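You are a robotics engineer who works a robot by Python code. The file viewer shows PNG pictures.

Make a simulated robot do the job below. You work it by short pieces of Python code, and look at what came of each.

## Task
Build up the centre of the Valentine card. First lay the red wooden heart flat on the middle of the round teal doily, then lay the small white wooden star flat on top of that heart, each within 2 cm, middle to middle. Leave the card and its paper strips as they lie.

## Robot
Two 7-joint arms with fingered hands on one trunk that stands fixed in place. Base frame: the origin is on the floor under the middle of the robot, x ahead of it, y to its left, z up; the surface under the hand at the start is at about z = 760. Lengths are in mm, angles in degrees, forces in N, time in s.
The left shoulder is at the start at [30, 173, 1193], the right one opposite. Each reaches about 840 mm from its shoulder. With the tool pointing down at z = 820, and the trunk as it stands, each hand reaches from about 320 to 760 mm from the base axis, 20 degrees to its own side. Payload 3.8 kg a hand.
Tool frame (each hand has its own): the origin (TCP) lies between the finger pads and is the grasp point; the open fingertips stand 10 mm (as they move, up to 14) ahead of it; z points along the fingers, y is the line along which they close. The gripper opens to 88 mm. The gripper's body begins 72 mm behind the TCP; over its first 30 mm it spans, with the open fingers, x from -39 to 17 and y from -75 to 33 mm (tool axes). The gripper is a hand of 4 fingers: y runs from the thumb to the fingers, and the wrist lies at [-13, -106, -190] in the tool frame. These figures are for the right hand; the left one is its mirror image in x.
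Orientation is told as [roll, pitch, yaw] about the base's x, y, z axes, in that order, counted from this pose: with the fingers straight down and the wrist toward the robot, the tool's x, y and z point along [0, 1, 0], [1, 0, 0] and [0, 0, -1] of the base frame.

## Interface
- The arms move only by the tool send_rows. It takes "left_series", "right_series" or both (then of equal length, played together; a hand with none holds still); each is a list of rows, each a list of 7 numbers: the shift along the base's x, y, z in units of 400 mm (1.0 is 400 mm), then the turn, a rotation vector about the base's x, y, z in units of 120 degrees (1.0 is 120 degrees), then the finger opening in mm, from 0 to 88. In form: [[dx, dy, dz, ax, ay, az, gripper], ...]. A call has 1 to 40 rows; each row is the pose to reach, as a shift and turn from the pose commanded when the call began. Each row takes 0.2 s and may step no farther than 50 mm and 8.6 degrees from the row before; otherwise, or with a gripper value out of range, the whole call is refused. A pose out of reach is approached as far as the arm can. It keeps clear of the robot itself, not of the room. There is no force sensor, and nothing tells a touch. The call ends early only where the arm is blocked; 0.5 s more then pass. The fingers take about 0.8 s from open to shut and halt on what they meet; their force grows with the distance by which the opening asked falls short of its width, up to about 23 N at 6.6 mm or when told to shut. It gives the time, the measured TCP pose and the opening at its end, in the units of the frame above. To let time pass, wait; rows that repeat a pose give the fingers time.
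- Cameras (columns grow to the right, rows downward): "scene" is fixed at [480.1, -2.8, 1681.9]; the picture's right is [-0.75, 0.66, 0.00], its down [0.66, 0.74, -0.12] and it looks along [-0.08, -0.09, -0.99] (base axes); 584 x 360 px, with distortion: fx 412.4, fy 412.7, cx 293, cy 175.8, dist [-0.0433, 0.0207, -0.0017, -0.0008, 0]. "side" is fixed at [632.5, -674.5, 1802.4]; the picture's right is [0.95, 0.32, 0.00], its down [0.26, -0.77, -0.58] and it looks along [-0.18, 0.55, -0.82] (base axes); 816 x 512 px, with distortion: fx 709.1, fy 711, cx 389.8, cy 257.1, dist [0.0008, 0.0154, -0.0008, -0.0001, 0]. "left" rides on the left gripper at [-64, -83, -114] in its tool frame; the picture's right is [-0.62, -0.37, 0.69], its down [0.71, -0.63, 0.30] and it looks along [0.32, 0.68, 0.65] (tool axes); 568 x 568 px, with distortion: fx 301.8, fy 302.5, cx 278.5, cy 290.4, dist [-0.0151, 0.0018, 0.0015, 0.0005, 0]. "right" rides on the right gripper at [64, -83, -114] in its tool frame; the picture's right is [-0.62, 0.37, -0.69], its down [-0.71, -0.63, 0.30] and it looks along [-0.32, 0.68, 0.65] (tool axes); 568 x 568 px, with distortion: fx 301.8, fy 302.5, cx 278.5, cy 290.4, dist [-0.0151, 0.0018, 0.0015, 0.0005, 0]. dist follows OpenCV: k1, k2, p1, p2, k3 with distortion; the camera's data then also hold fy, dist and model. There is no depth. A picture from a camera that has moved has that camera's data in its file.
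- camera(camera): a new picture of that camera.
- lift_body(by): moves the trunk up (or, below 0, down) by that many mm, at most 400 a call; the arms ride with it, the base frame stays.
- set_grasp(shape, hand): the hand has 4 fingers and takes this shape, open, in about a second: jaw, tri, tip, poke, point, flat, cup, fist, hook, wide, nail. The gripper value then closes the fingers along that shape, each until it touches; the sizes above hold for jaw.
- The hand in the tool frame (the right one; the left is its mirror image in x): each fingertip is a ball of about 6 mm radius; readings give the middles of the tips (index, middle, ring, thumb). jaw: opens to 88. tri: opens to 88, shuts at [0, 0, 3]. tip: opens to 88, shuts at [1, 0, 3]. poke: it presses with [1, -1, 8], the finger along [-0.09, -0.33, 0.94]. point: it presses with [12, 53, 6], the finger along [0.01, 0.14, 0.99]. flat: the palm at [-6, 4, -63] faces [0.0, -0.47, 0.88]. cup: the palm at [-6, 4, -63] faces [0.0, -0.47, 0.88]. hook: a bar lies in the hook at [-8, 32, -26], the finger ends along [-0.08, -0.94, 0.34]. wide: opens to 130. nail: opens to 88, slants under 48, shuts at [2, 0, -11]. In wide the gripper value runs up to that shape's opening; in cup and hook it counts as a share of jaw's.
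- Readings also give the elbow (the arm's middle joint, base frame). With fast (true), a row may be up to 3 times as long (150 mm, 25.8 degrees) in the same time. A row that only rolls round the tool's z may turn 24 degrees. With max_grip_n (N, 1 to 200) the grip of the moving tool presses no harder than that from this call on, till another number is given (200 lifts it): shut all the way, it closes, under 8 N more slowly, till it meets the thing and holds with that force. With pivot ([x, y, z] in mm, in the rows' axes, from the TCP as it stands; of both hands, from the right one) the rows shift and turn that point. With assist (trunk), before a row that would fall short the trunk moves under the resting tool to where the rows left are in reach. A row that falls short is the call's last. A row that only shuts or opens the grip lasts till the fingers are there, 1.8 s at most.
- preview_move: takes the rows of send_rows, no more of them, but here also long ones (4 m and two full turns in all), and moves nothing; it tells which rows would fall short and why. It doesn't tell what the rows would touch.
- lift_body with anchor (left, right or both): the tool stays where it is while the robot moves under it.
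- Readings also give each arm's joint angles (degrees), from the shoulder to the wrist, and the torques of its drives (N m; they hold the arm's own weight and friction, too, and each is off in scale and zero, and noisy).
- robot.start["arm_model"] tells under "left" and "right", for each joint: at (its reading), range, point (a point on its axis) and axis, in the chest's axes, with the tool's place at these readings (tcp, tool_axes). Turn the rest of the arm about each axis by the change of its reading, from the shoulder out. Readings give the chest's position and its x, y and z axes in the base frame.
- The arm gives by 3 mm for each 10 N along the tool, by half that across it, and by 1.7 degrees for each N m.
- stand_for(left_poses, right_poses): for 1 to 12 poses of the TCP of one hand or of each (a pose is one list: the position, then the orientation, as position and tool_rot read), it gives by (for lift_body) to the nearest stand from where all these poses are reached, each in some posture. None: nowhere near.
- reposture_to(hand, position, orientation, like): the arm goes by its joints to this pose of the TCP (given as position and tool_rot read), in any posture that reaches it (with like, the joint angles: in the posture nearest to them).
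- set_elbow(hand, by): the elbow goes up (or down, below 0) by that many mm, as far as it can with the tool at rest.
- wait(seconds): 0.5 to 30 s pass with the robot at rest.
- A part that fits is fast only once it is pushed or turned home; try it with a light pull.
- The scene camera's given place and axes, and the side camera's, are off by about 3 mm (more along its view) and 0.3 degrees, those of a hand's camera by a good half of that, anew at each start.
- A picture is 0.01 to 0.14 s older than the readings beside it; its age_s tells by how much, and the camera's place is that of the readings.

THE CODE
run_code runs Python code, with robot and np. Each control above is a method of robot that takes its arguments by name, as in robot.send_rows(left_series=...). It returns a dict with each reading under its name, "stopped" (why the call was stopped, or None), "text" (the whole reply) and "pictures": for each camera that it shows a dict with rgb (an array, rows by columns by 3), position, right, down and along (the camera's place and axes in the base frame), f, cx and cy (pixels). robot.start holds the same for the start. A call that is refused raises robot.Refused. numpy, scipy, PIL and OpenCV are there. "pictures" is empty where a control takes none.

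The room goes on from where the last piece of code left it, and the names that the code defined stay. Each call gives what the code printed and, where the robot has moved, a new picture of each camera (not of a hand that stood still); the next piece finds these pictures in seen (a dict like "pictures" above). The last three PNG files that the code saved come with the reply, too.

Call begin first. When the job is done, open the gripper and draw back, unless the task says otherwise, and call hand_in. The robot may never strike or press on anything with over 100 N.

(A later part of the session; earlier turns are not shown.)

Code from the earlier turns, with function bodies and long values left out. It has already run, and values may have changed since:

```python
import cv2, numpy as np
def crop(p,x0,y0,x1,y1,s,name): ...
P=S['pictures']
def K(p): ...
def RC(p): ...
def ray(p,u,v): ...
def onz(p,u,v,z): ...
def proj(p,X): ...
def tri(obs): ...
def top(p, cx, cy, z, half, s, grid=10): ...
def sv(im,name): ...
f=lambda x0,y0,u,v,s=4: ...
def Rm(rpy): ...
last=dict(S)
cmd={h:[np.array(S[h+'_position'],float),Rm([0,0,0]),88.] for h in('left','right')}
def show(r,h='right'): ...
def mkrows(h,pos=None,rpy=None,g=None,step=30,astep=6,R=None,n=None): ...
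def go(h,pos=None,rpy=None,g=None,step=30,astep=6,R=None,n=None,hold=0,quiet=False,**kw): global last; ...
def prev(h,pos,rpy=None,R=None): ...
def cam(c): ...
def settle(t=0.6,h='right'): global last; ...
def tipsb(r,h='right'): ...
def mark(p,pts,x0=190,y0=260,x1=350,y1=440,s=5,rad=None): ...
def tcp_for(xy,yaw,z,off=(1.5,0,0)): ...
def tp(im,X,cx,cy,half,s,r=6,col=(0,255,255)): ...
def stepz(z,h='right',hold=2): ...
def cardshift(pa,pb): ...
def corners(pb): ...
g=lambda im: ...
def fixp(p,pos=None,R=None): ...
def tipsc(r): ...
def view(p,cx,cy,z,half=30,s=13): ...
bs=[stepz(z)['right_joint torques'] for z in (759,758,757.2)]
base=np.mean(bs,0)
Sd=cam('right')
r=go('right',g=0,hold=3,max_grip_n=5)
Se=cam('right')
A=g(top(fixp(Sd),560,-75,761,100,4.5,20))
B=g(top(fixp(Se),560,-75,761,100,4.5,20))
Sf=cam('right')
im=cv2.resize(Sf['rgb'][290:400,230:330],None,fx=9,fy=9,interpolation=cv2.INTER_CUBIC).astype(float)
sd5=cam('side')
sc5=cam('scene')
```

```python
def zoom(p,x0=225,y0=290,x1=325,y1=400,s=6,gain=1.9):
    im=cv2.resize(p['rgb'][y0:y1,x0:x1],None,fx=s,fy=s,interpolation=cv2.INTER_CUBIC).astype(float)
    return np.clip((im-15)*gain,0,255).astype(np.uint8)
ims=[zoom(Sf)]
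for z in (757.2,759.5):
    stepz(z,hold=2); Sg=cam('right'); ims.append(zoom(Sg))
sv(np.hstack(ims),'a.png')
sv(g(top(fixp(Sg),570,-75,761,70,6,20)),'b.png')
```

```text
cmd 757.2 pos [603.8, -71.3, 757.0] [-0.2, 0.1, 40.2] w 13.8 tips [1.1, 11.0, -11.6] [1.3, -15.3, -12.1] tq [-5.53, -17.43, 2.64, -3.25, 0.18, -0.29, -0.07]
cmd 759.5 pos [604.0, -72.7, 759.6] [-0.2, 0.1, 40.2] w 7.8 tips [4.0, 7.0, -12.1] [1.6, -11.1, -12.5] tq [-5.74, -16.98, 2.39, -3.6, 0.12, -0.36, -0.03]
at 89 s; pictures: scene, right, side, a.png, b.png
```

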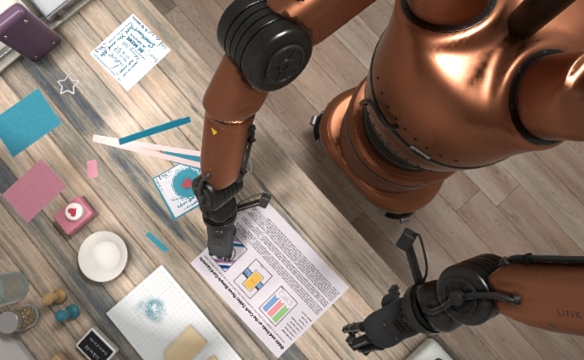

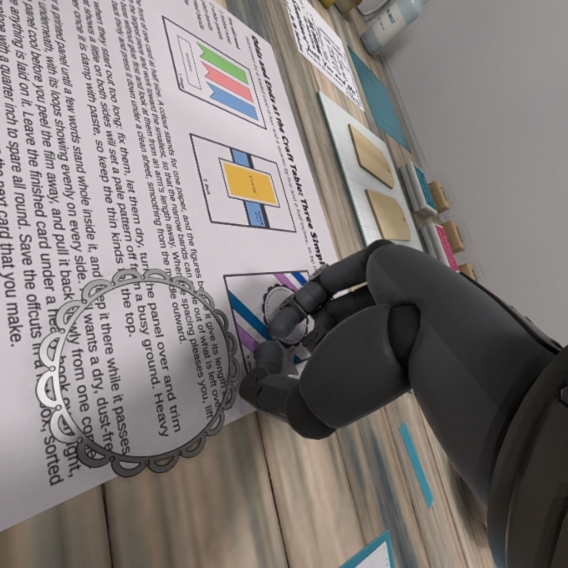

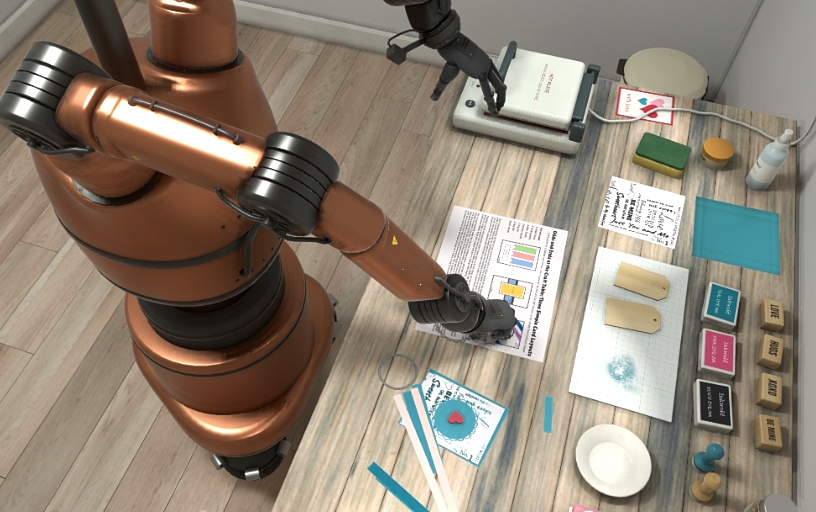

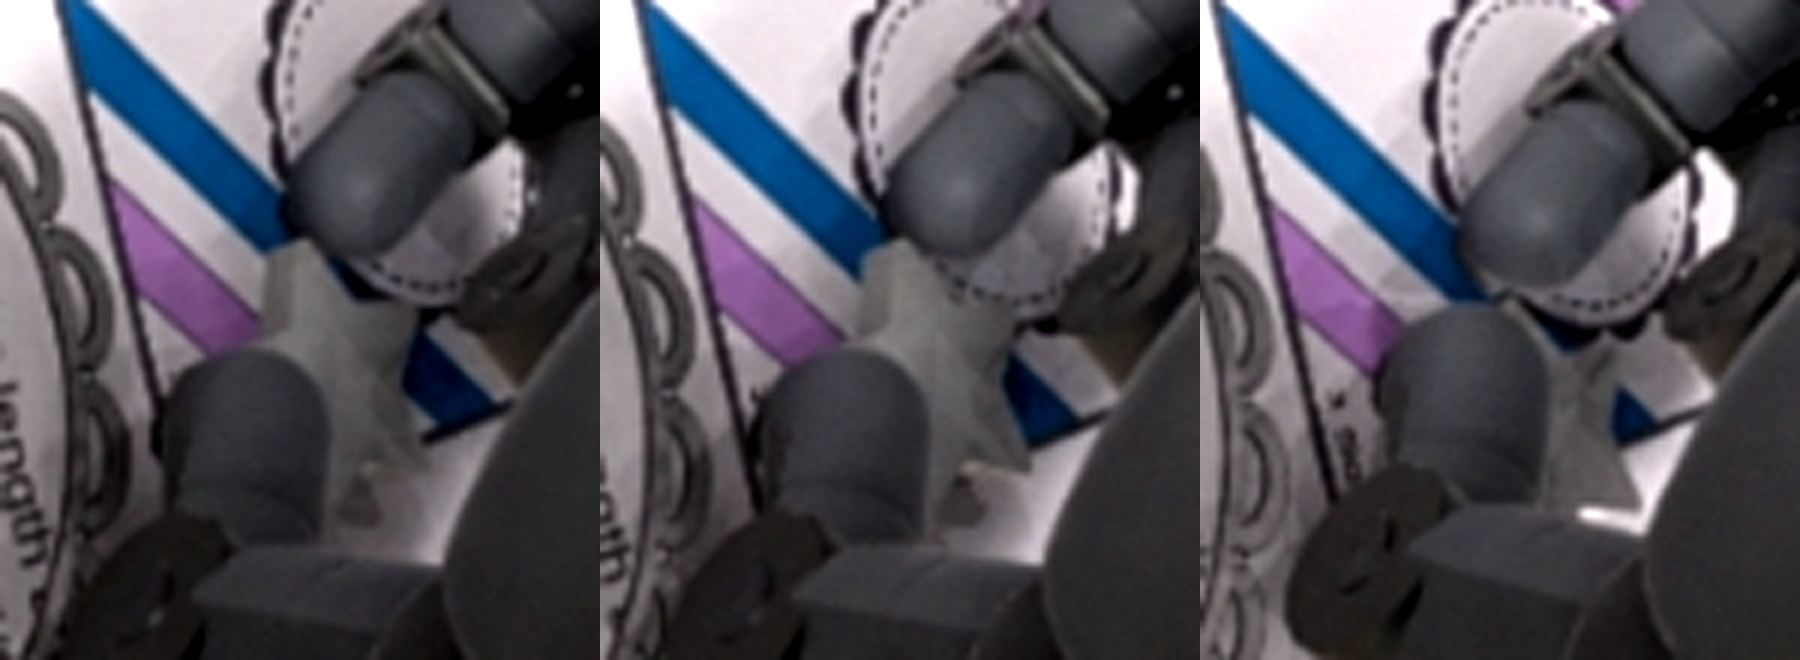

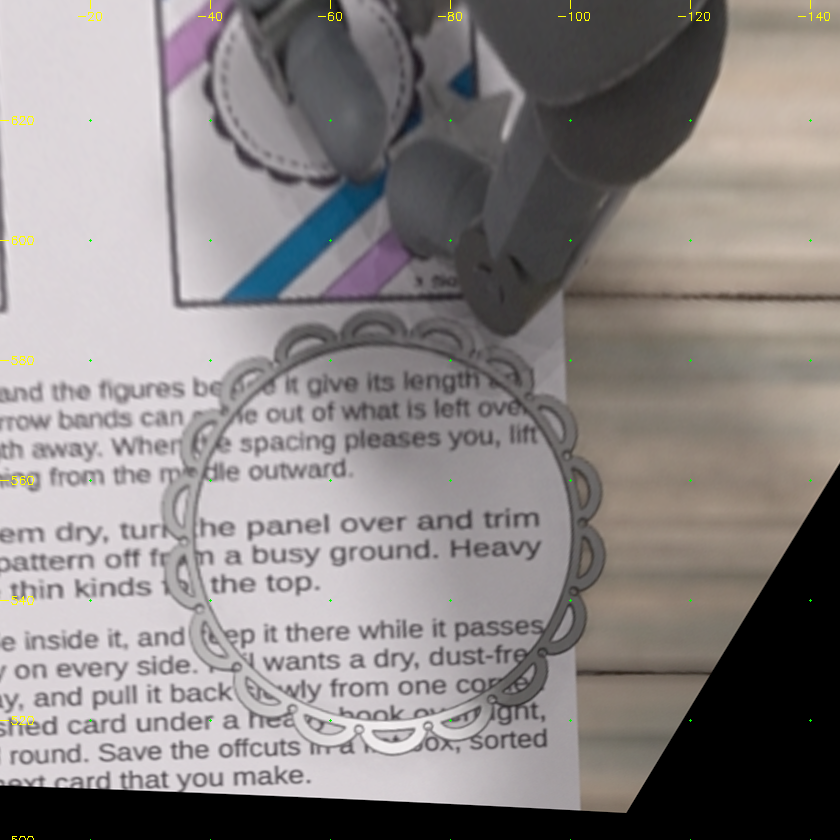

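```python
stepz(768); 
go('right',g=29,hold=1)
p=cmd['right'][0].copy()
go('right',[p[0],p[1],795],step=10,hold=2); settle()
Sh=cam('right')
sv(g(top(fixp(Sh),607,-78,764,25,16,5)),'a.png')
sv(g(top(fixp(Sh),570,-75,761,80,5,20)),'b.png')
```

```text
cmd 768 pos [604.1, -71.5, 767.9] [-0.2, 0.1, 40.2] w 0.0 tips [3.5, 1.6, -11.0] [2.2, -5.7, -11.6] tq [-5.68, -16.84, 2.42, -3.43, 0.14, -0.34, -0.04]
t 91.2 stop None right [604.0, -71.4, 767.9] [-0.2, 0.1, 40.2] w 28.4 tips [[0.9, 20.1, -10.3], [-6.9, -2.4, -39.4], [-20.5, -6.4, -46.9], [2.0, -20.9, -10.2]]
t 92.3 stop None right [604.3, -71.8, 794.2] [-0.2, 0.1, 40.2] w 28.4 tips [[0.9, 20.1, -10.3], [-6.9, -2.4, -39.4], [-20.5, -6.4, -46.9], [2.0, -20.9, -10.2]]
t 92.9 stop None right [604.2, -71.9, 794.0] [-0.2, 0.1, 40.2] w 28.4 tips [[0.9, 20.1, -10.3], [-6.9, -2.4, -39.4], [-20.5, -6.4, -46.9], [2.0, -20.9, -10.2]]
at 93 s; pictures: scene, right, side, a.png, b.png
```

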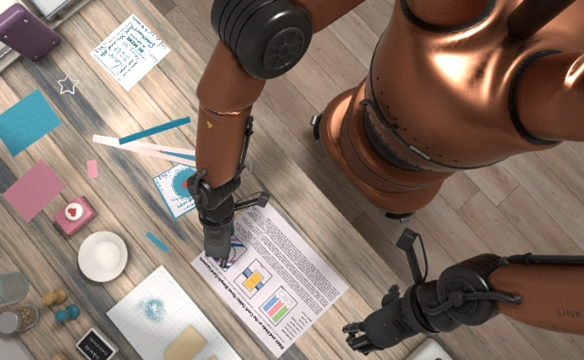

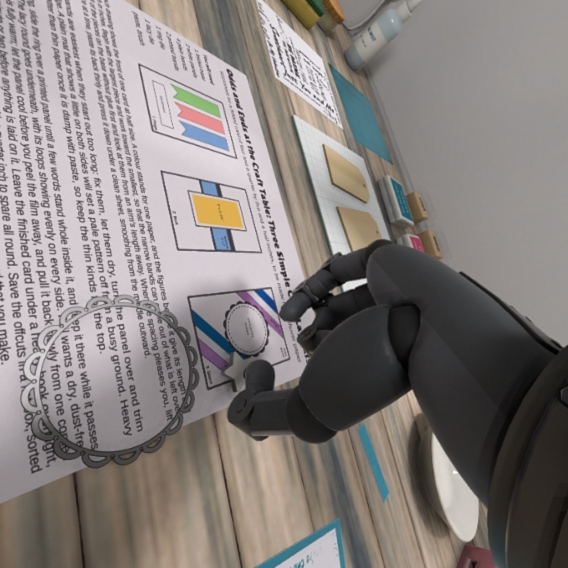

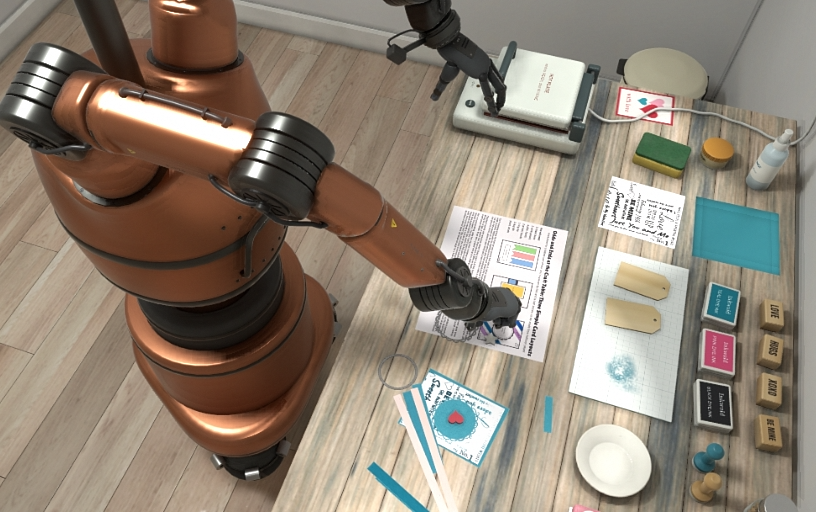

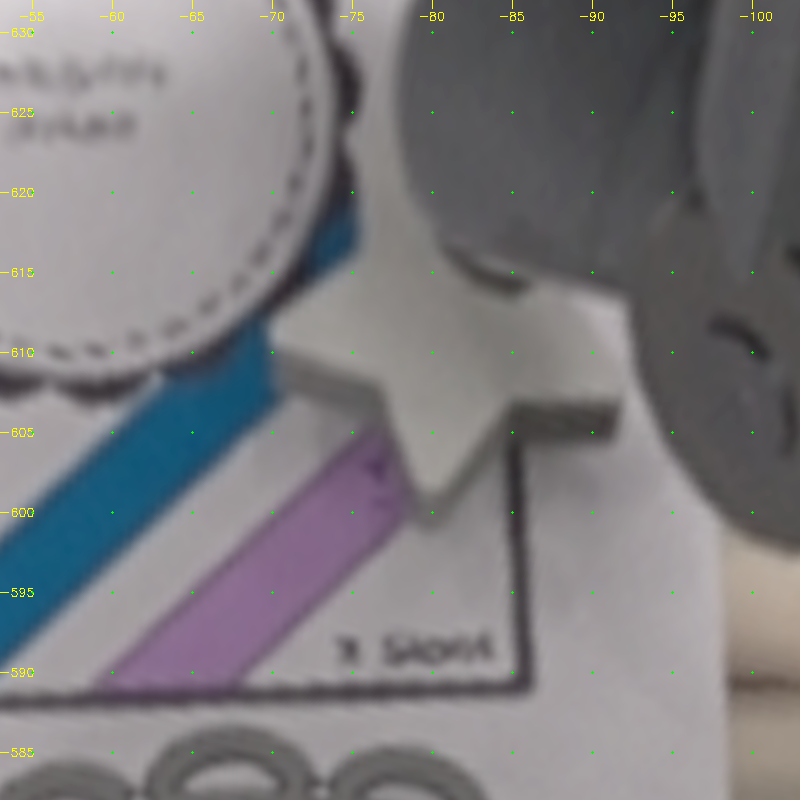

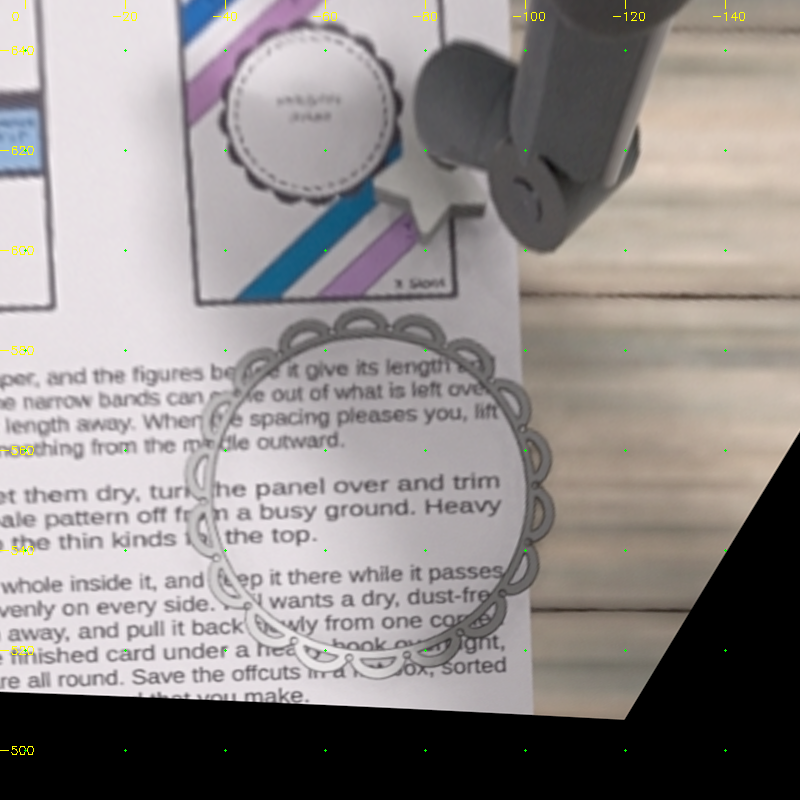

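```python
yaw=40
go('right',tcp_for((610.4,-79.2),yaw,785,off=(1.8,0,0)),[0,0,yaw],g=34,step=10,hold=2); settle()
Si=cam('right')
go('right',g=22,hold=1)
stepz(768); stepz(761); settle()
Sj=cam('right')
sv(np.hstack([g(top(fixp(Si,cmd['right'][0]+[0,0,24]),611,-80,764,25,16,5)),view(Sj,611,-80,764,25,16)]),'a.png')
```

```text
t 93.8 stop None right [612.3, -80.4, 784.7] [-0.2, 0.1, 40.2] w 34.3 tips [[0.8, 23.5, -10.9], [-6.9, -2.4, -39.4], [-20.5, -6.4, -46.9], [1.6, -24.1, -11.1]]
t 94.4 stop None right [612.3, -80.3, 784.9] [-0.1, 0.1, 40.2] w 34.3 tips [[0.8, 23.5, -10.9], [-6.9, -2.4, -39.4], [-20.5, -6.4, -46.9], [1.6, -24.1, -11.1]]
t 95.8 stop None right [612.3, -80.3, 784.9] [-0.2, 0.1, 40.2] w 21.3 tips [[2.0, 17.6, -10.2], [-6.8, -3.1, -39.6], [-20.5, -6.4, -46.9], [1.2, -17.2, -10.8]]
cmd 768 pos [611.2, -80.8, 767.6] [-0.1, 0.1, 40.1] w 20.8 tips [2.0, 17.6, -10.2] [1.2, -17.2, -10.8] tq [-5.54, -17.05, 2.12, -3.7, 0.17, -0.2, -0.03]
cmd 761 pos [610.8, -79.5, 760.2] [-0.2, 0.1, 40.1] w 20.8 tips [2.0, 17.6, -10.2] [1.2, -17.2, -10.8] tq [-5.67, -17.54, 2.25, -3.44, 0.16, -0.28, -0.04]
t 98.4 stop None right [610.8, -79.5, 760.3] [-0.2, 0.0, 40.2] w 20.8 tips [[2.0, 17.6, -10.2], [-6.8, -3.1, -39.6], [-20.5, -6.4, -46.9], [1.2, -17.2, -10.8]]
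at 98 s; pictures: scene, right, side, a.png
```

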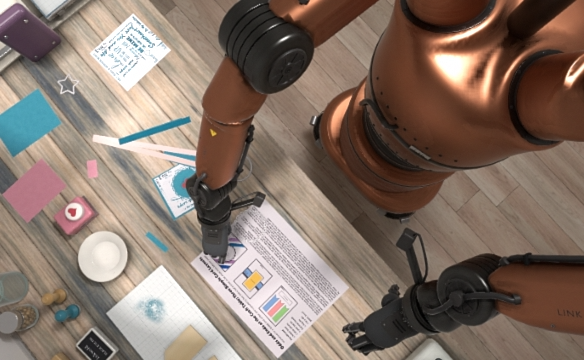

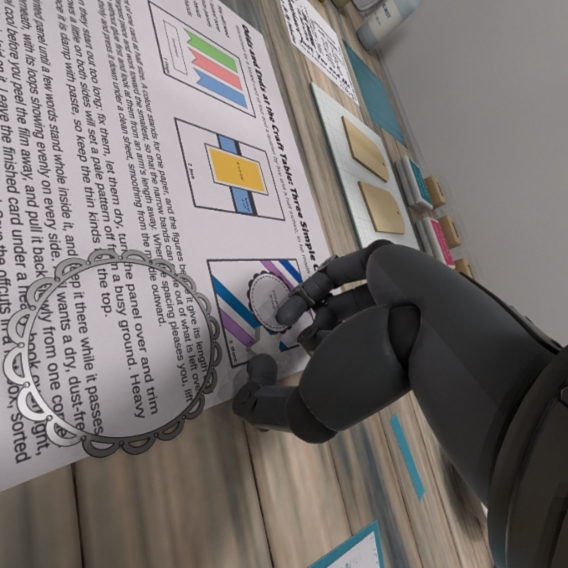

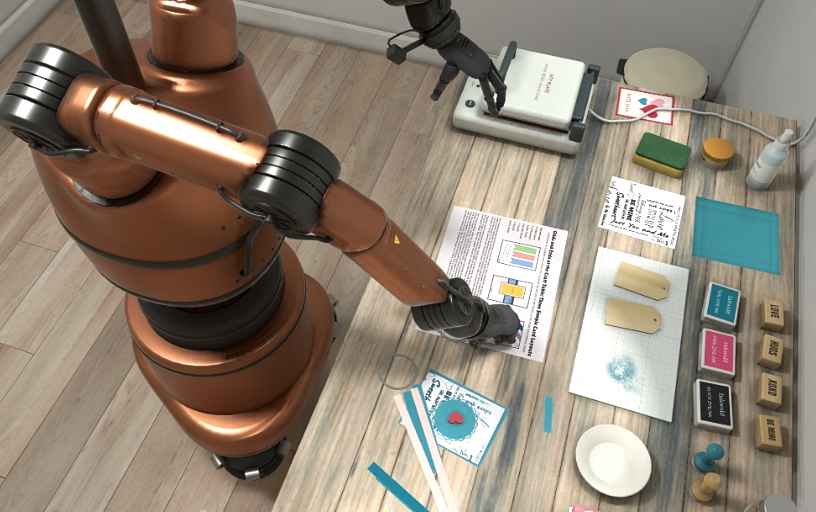

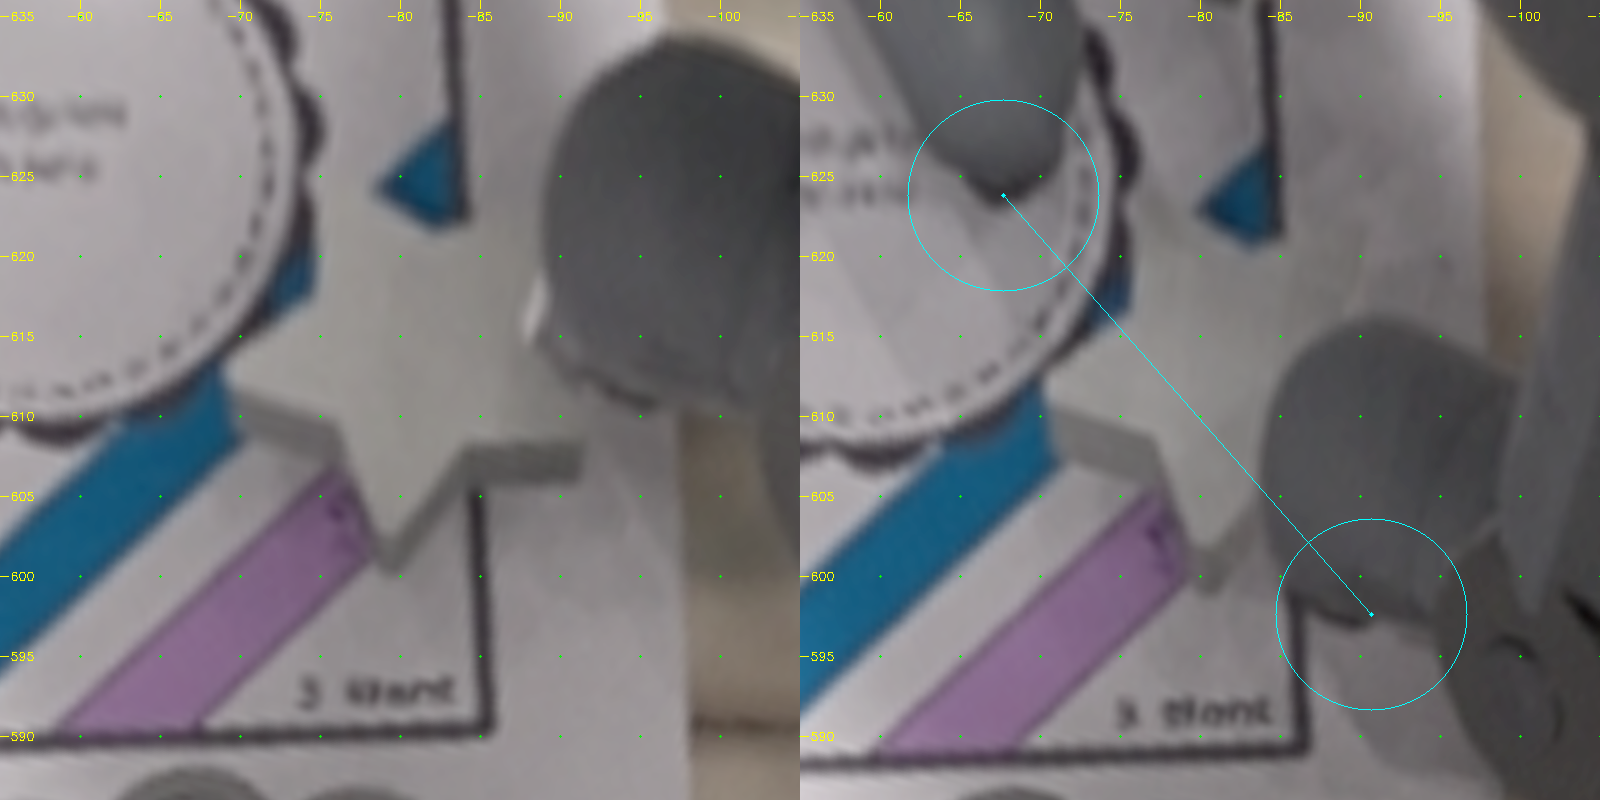

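```python
def tq(n=4):
    global last
    a=[]
    for i in range(n):
        last=robot.wait(seconds=0.5); a.append(last['right_joint torques'])
    return np.mean(a,0)
base=tq(); print(np.round(base,2))
for z in (758,757,756.3):
    stepz(z); d=tq()-base; print(np.round(d,2))
    if d[5]>0.06 and d[1]>0.3: break
Sk=cam('right'); sv(view(Sk,611,-80,764,25,16),'a.png'); sv(zoom(Sk,s=8),'b.png')
```

```text
[ -5.82 -17.16   2.07  -3.7    0.14  -0.31  -0.04]
cmd 758 pos [611.4, -80.5, 757.7] [-0.1, 0.0, 40.2] w 20.8 tips [2.0, 17.6, -10.2] [1.2, -17.2, -10.8] tq [-5.87, -16.96, 2.16, -3.75, 0.19, -0.27, -0.07]
[ 0.05  0.03 -0.    0.11  0.01 -0.01  0.01]
cmd 757 pos [609.9, -80.2, 756.8] [0.0, 0.1, 40.1] w 20.8 tips [2.0, 17.6, -10.2] [1.2, -17.2, -10.8] tq [-6.21, -16.75, 1.72, -3.86, 0.1, -0.34, 0.02]
[ 0.02 -0.04 -0.06  0.07  0.02  0.01  0.  ]
cmd 756.3 pos [610.1, -80.0, 757.1] [0.1, 0.1, 40.1] w 20.8 tips [2.0, 17.6, -10.2] [1.2, -17.2, -10.8] tq [-6.05, -16.62, 1.83, -3.67, 0.11, -0.34, -0.02]
[ 0.04  0.1  -0.08  0.05  0.01  0.03 -0.  ]
at 109 s; pictures: scene, right, side, a.png, b.png
```

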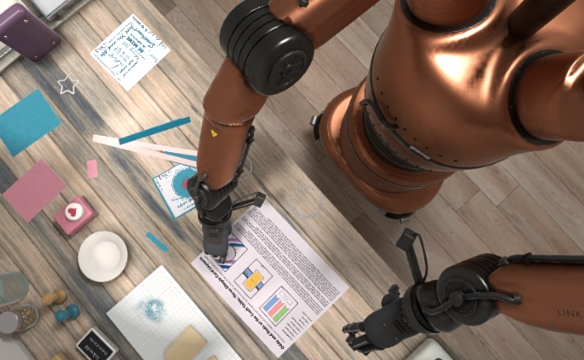

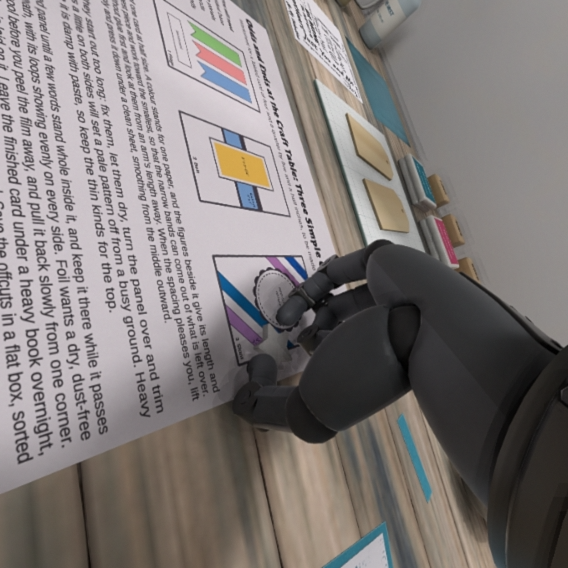

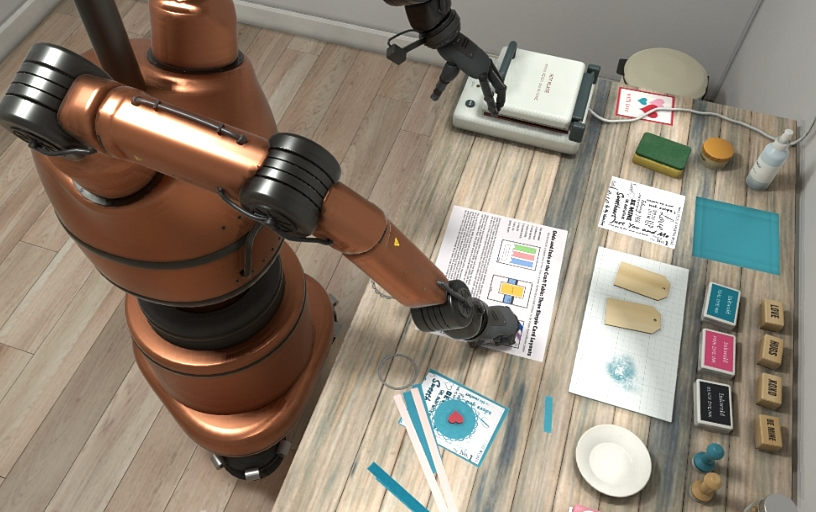

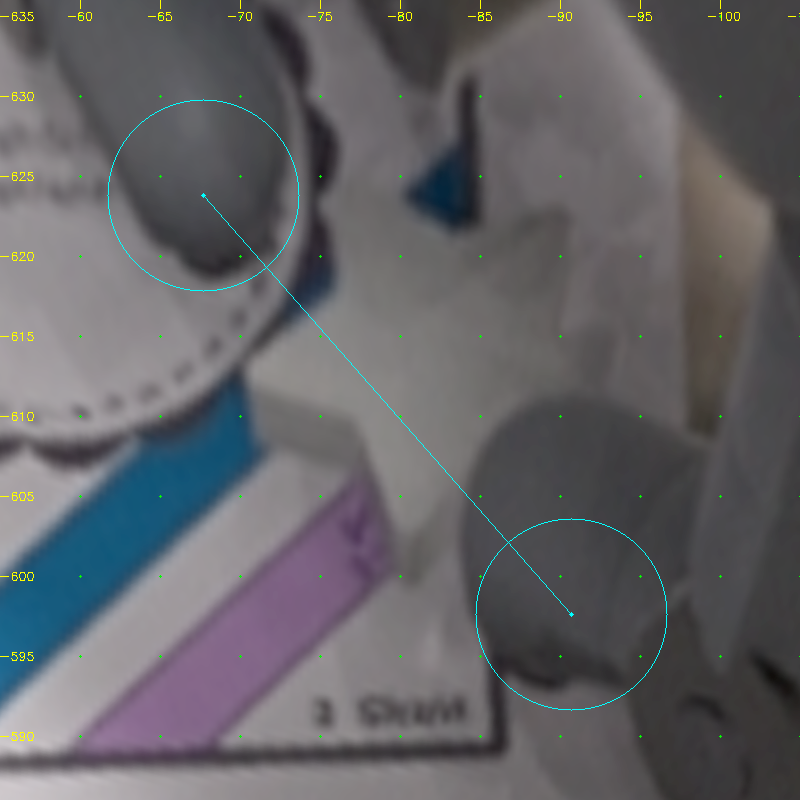

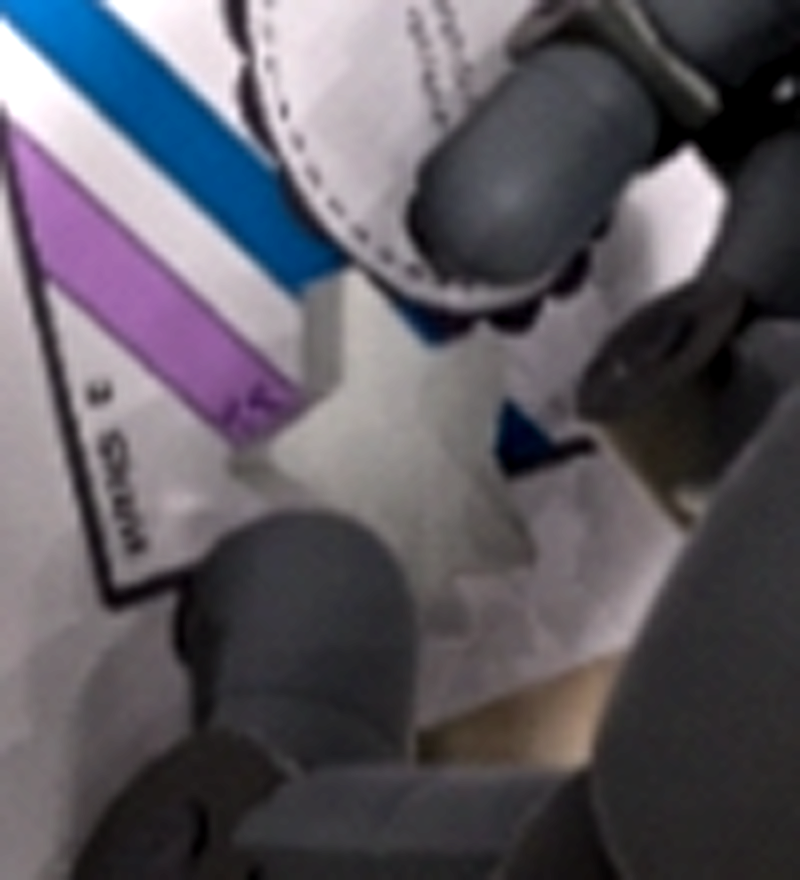

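```python
sc6=cam('scene'); sd6=cam('side')
stepz(757.0); robot.wait(seconds=1.0)
sc7=cam('scene'); sd7=cam('side')
sv(np.hstack([top(sc6,450,-40,761,110,4,20),top(sc7,450,-40,761,110,4,20)]),'a.png')
sv(np.hstack([top(P['scene'],450,-40,761,110,4,20),top(sd7,450,-40,761,110,4,20)]),'b.png')
```

```text
cmd 757.0 pos [610.4, -79.9, 757.6] [-0.1, 0.2, 40.3] w 20.8 tips [2.0, 17.6, -10.2] [1.2, -17.2, -10.8] tq [-5.66, -17.38, 2.1, -3.81, 0.17, -0.33, -0.02]
at 111 s; pictures: scene, side, a.png, b.png
```

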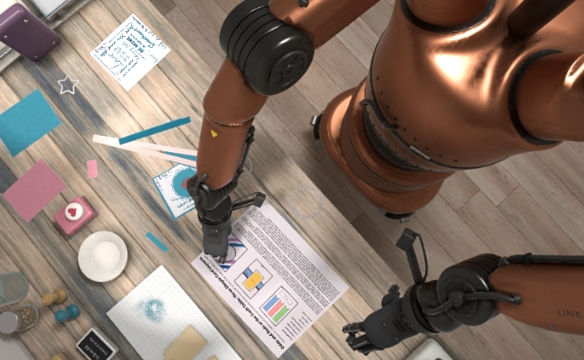

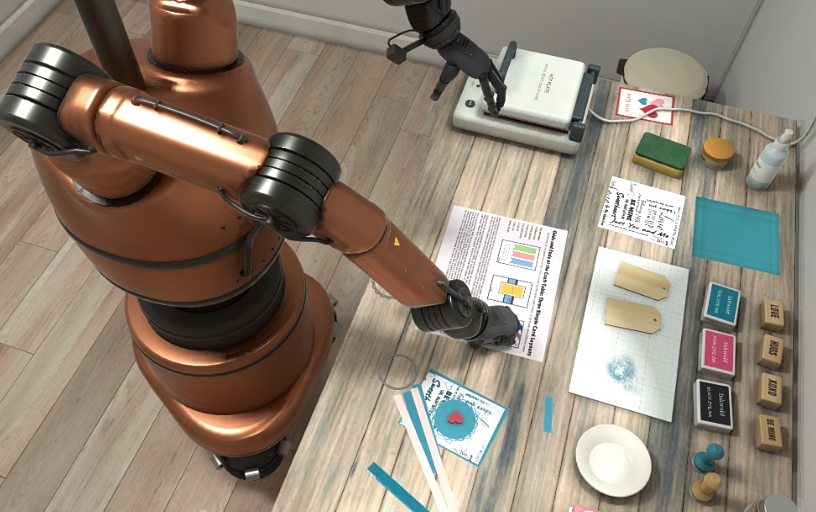

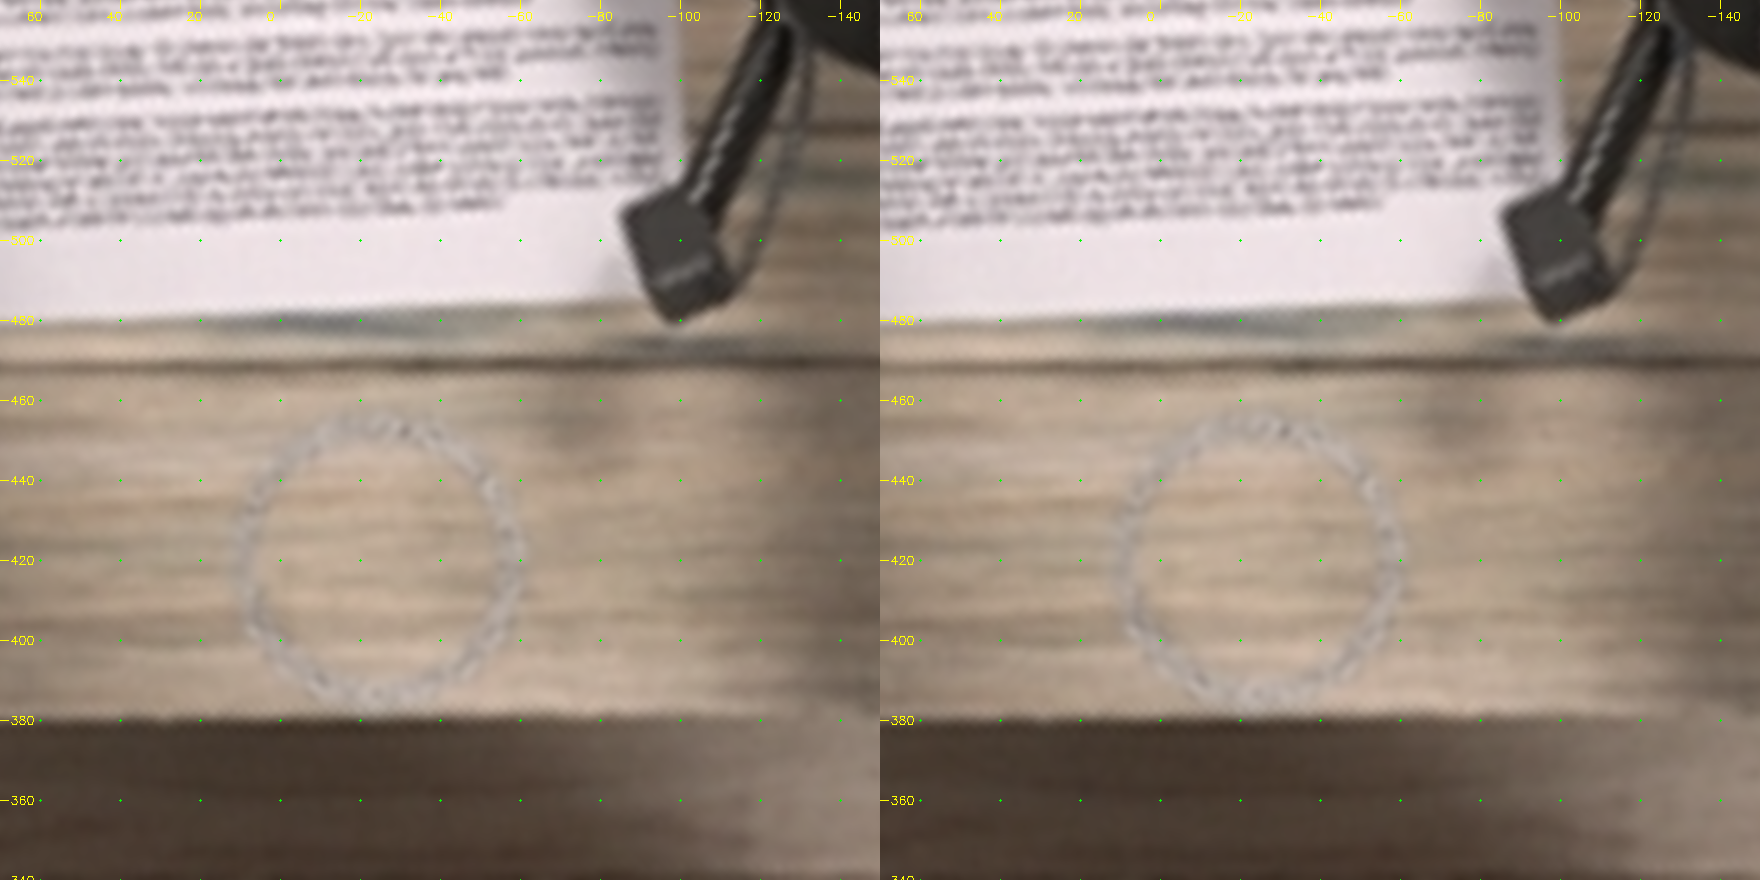

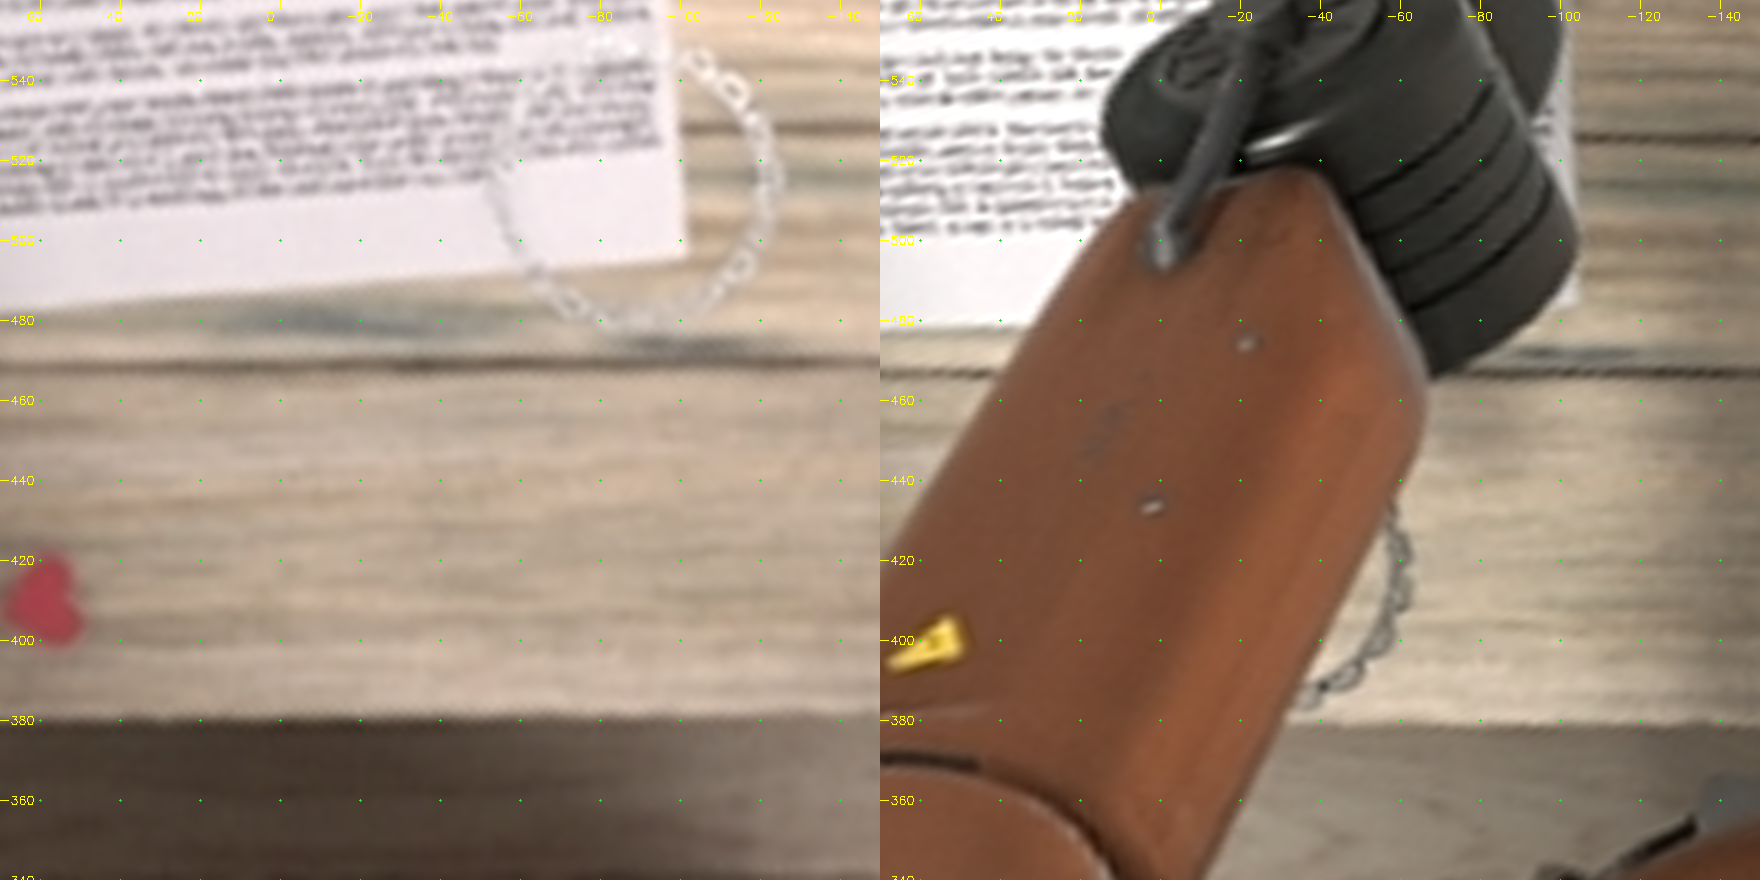

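```python
stepz(756.3)
Sl=cam('right')
r=go('right',g=0,hold=3,max_grip_n=5); print(r['right_joint torques'])
Sm=cam('right')
sv(np.hstack([zoom(Sl,s=8),zoom(Sm,s=8)]),'a.png'); sv(view(Sm,611,-80,764,25,16),'b.png')
```

```text
cmd 756.3 pos [610.4, -79.9, 757.6] [-0.2, 0.2, 40.3] w 20.8 tips [2.0, 17.6, -10.2] [1.2, -17.2, -10.8] tq [-5.92, -17.15, 2.17, -3.64, 0.13, -0.3, -0.03]
t 112.9 stop None right [610.4, -79.9, 757.6] [-0.2, 0.2, 40.3] w 0.1 tips [[2.8, 3.6, -10.4], [-6.8, -3.1, -39.6], [-20.5, -6.4, -46.9], [1.9, -6.9, -10.9]]
[-5.8, -17.2, 2.0, -3.71, 0.17, -0.31, -0.03]
at 113 s; pictures: scene, right, side, a.png, b.png
```

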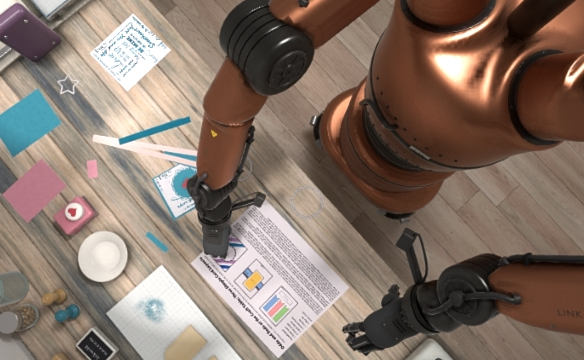

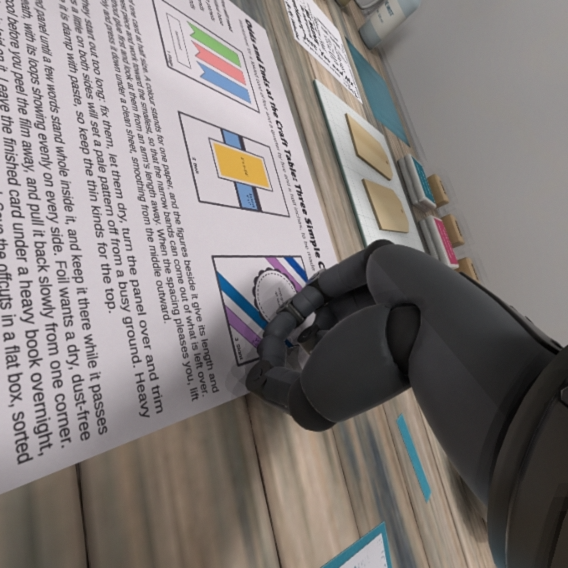

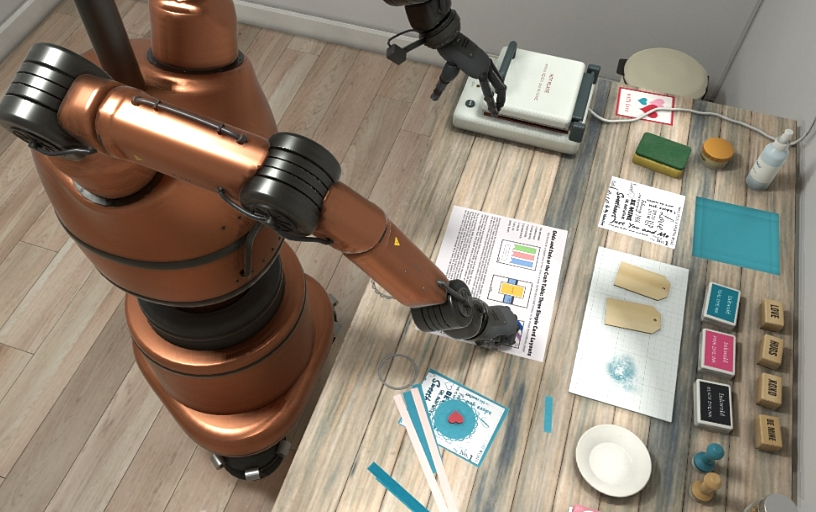

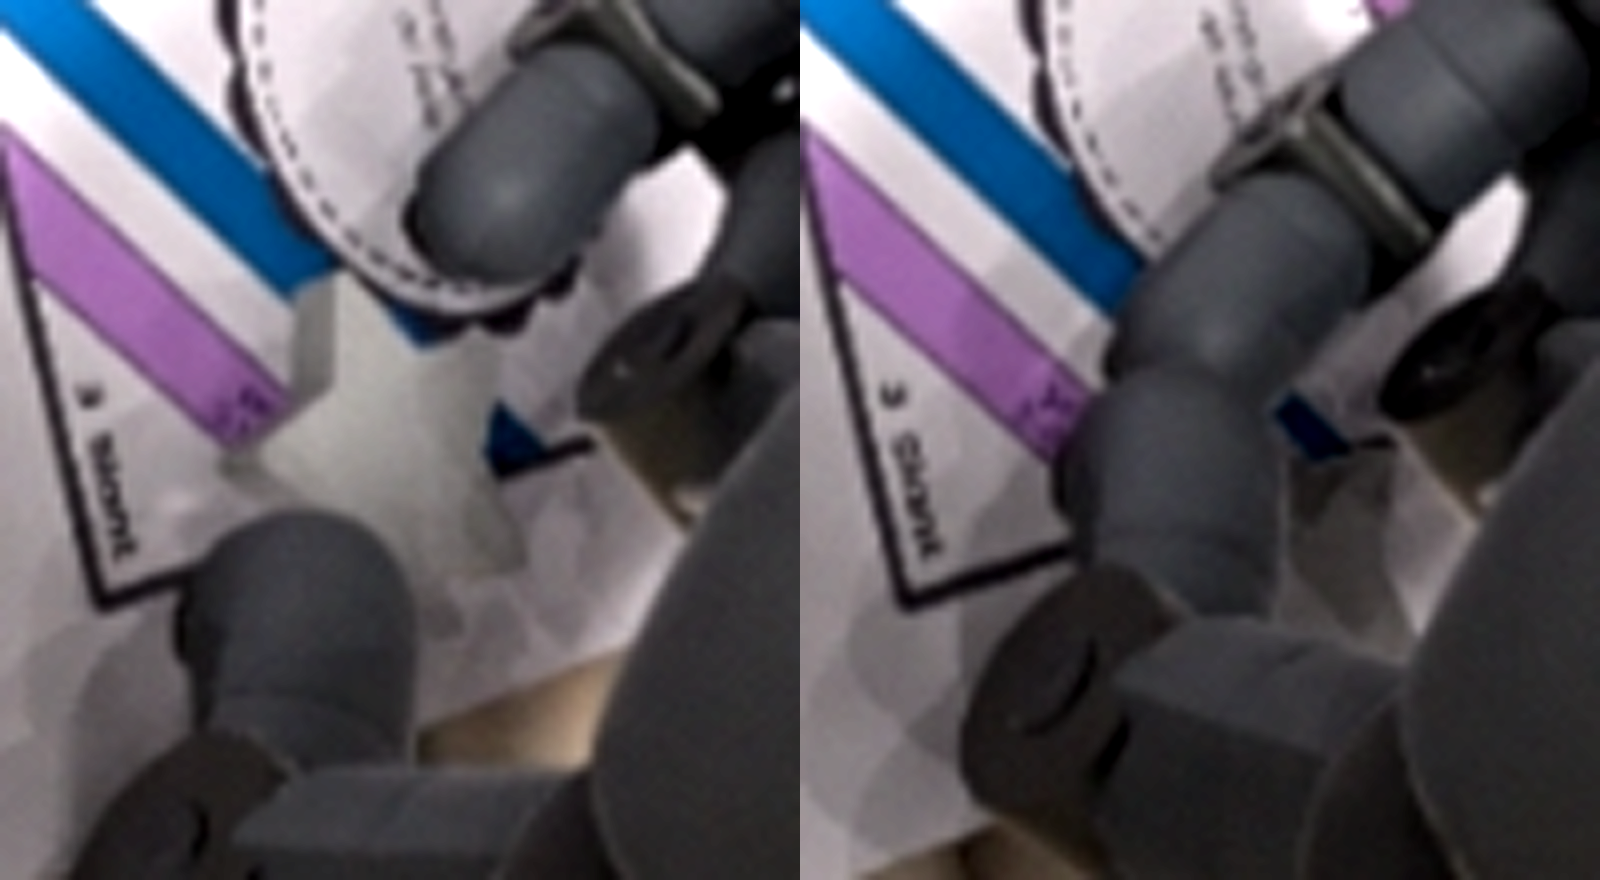

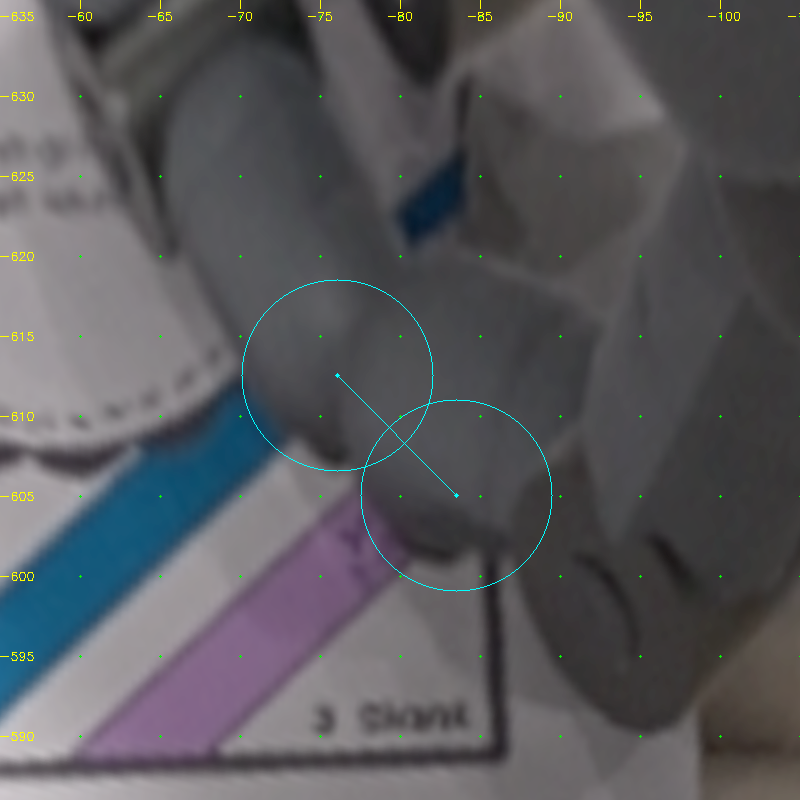

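```python
stepz(760); stepz(772)
go('right',g=40,hold=1)
go('right',[622,-95,790],step=10,hold=2); settle()
Sn=cam('right')
sv(g(top(fixp(Sn),620,-92,764,25,16,5)),'a.png')
```

```text
cmd 760 pos [610.9, -81.5, 761.1] [-0.2, 0.2, 40.3] w 0.1 tips [4.0, 1.8, -10.3] [1.8, -5.8, -11.5] tq [-5.78, -16.92, 1.94, -3.63, 0.17, -0.32, 0.0]
cmd 772 pos [611.1, -79.9, 772.4] [-0.1, 0.2, 40.3] w 0.1 tips [4.0, 1.8, -10.3] [1.8, -5.8, -11.5] tq [-5.85, -17.22, 1.87, -3.91, 0.14, -0.37, 0.02]
t 116.4 stop None right [611.0, -80.1, 772.3] [-0.2, 0.2, 40.3] w 39.2 tips [[1.0, 25.6, -9.3], [-7.4, -3.6, -39.5], [-21.6, -6.0, -46.6], [0.4, -26.4, -12.5]]
t 117.5 stop None right [622.9, -95.2, 789.2] [-0.1, 0.2, 40.3] w 39.2 tips [[1.0, 25.6, -9.3], [-7.4, -3.6, -39.5], [-21.6, -6.0, -46.6], [0.4, -26.4, -12.5]]
t 118.1 stop None right [622.9, -95.2, 789.1] [-0.1, 0.2, 40.3] w 39.2 tips [[1.0, 25.6, -9.3], [-7.4, -3.6, -39.5], [-21.6, -6.0, -46.6], [0.4, -26.4, -12.5]]
at 118 s; pictures: scene, right, side, a.png
```

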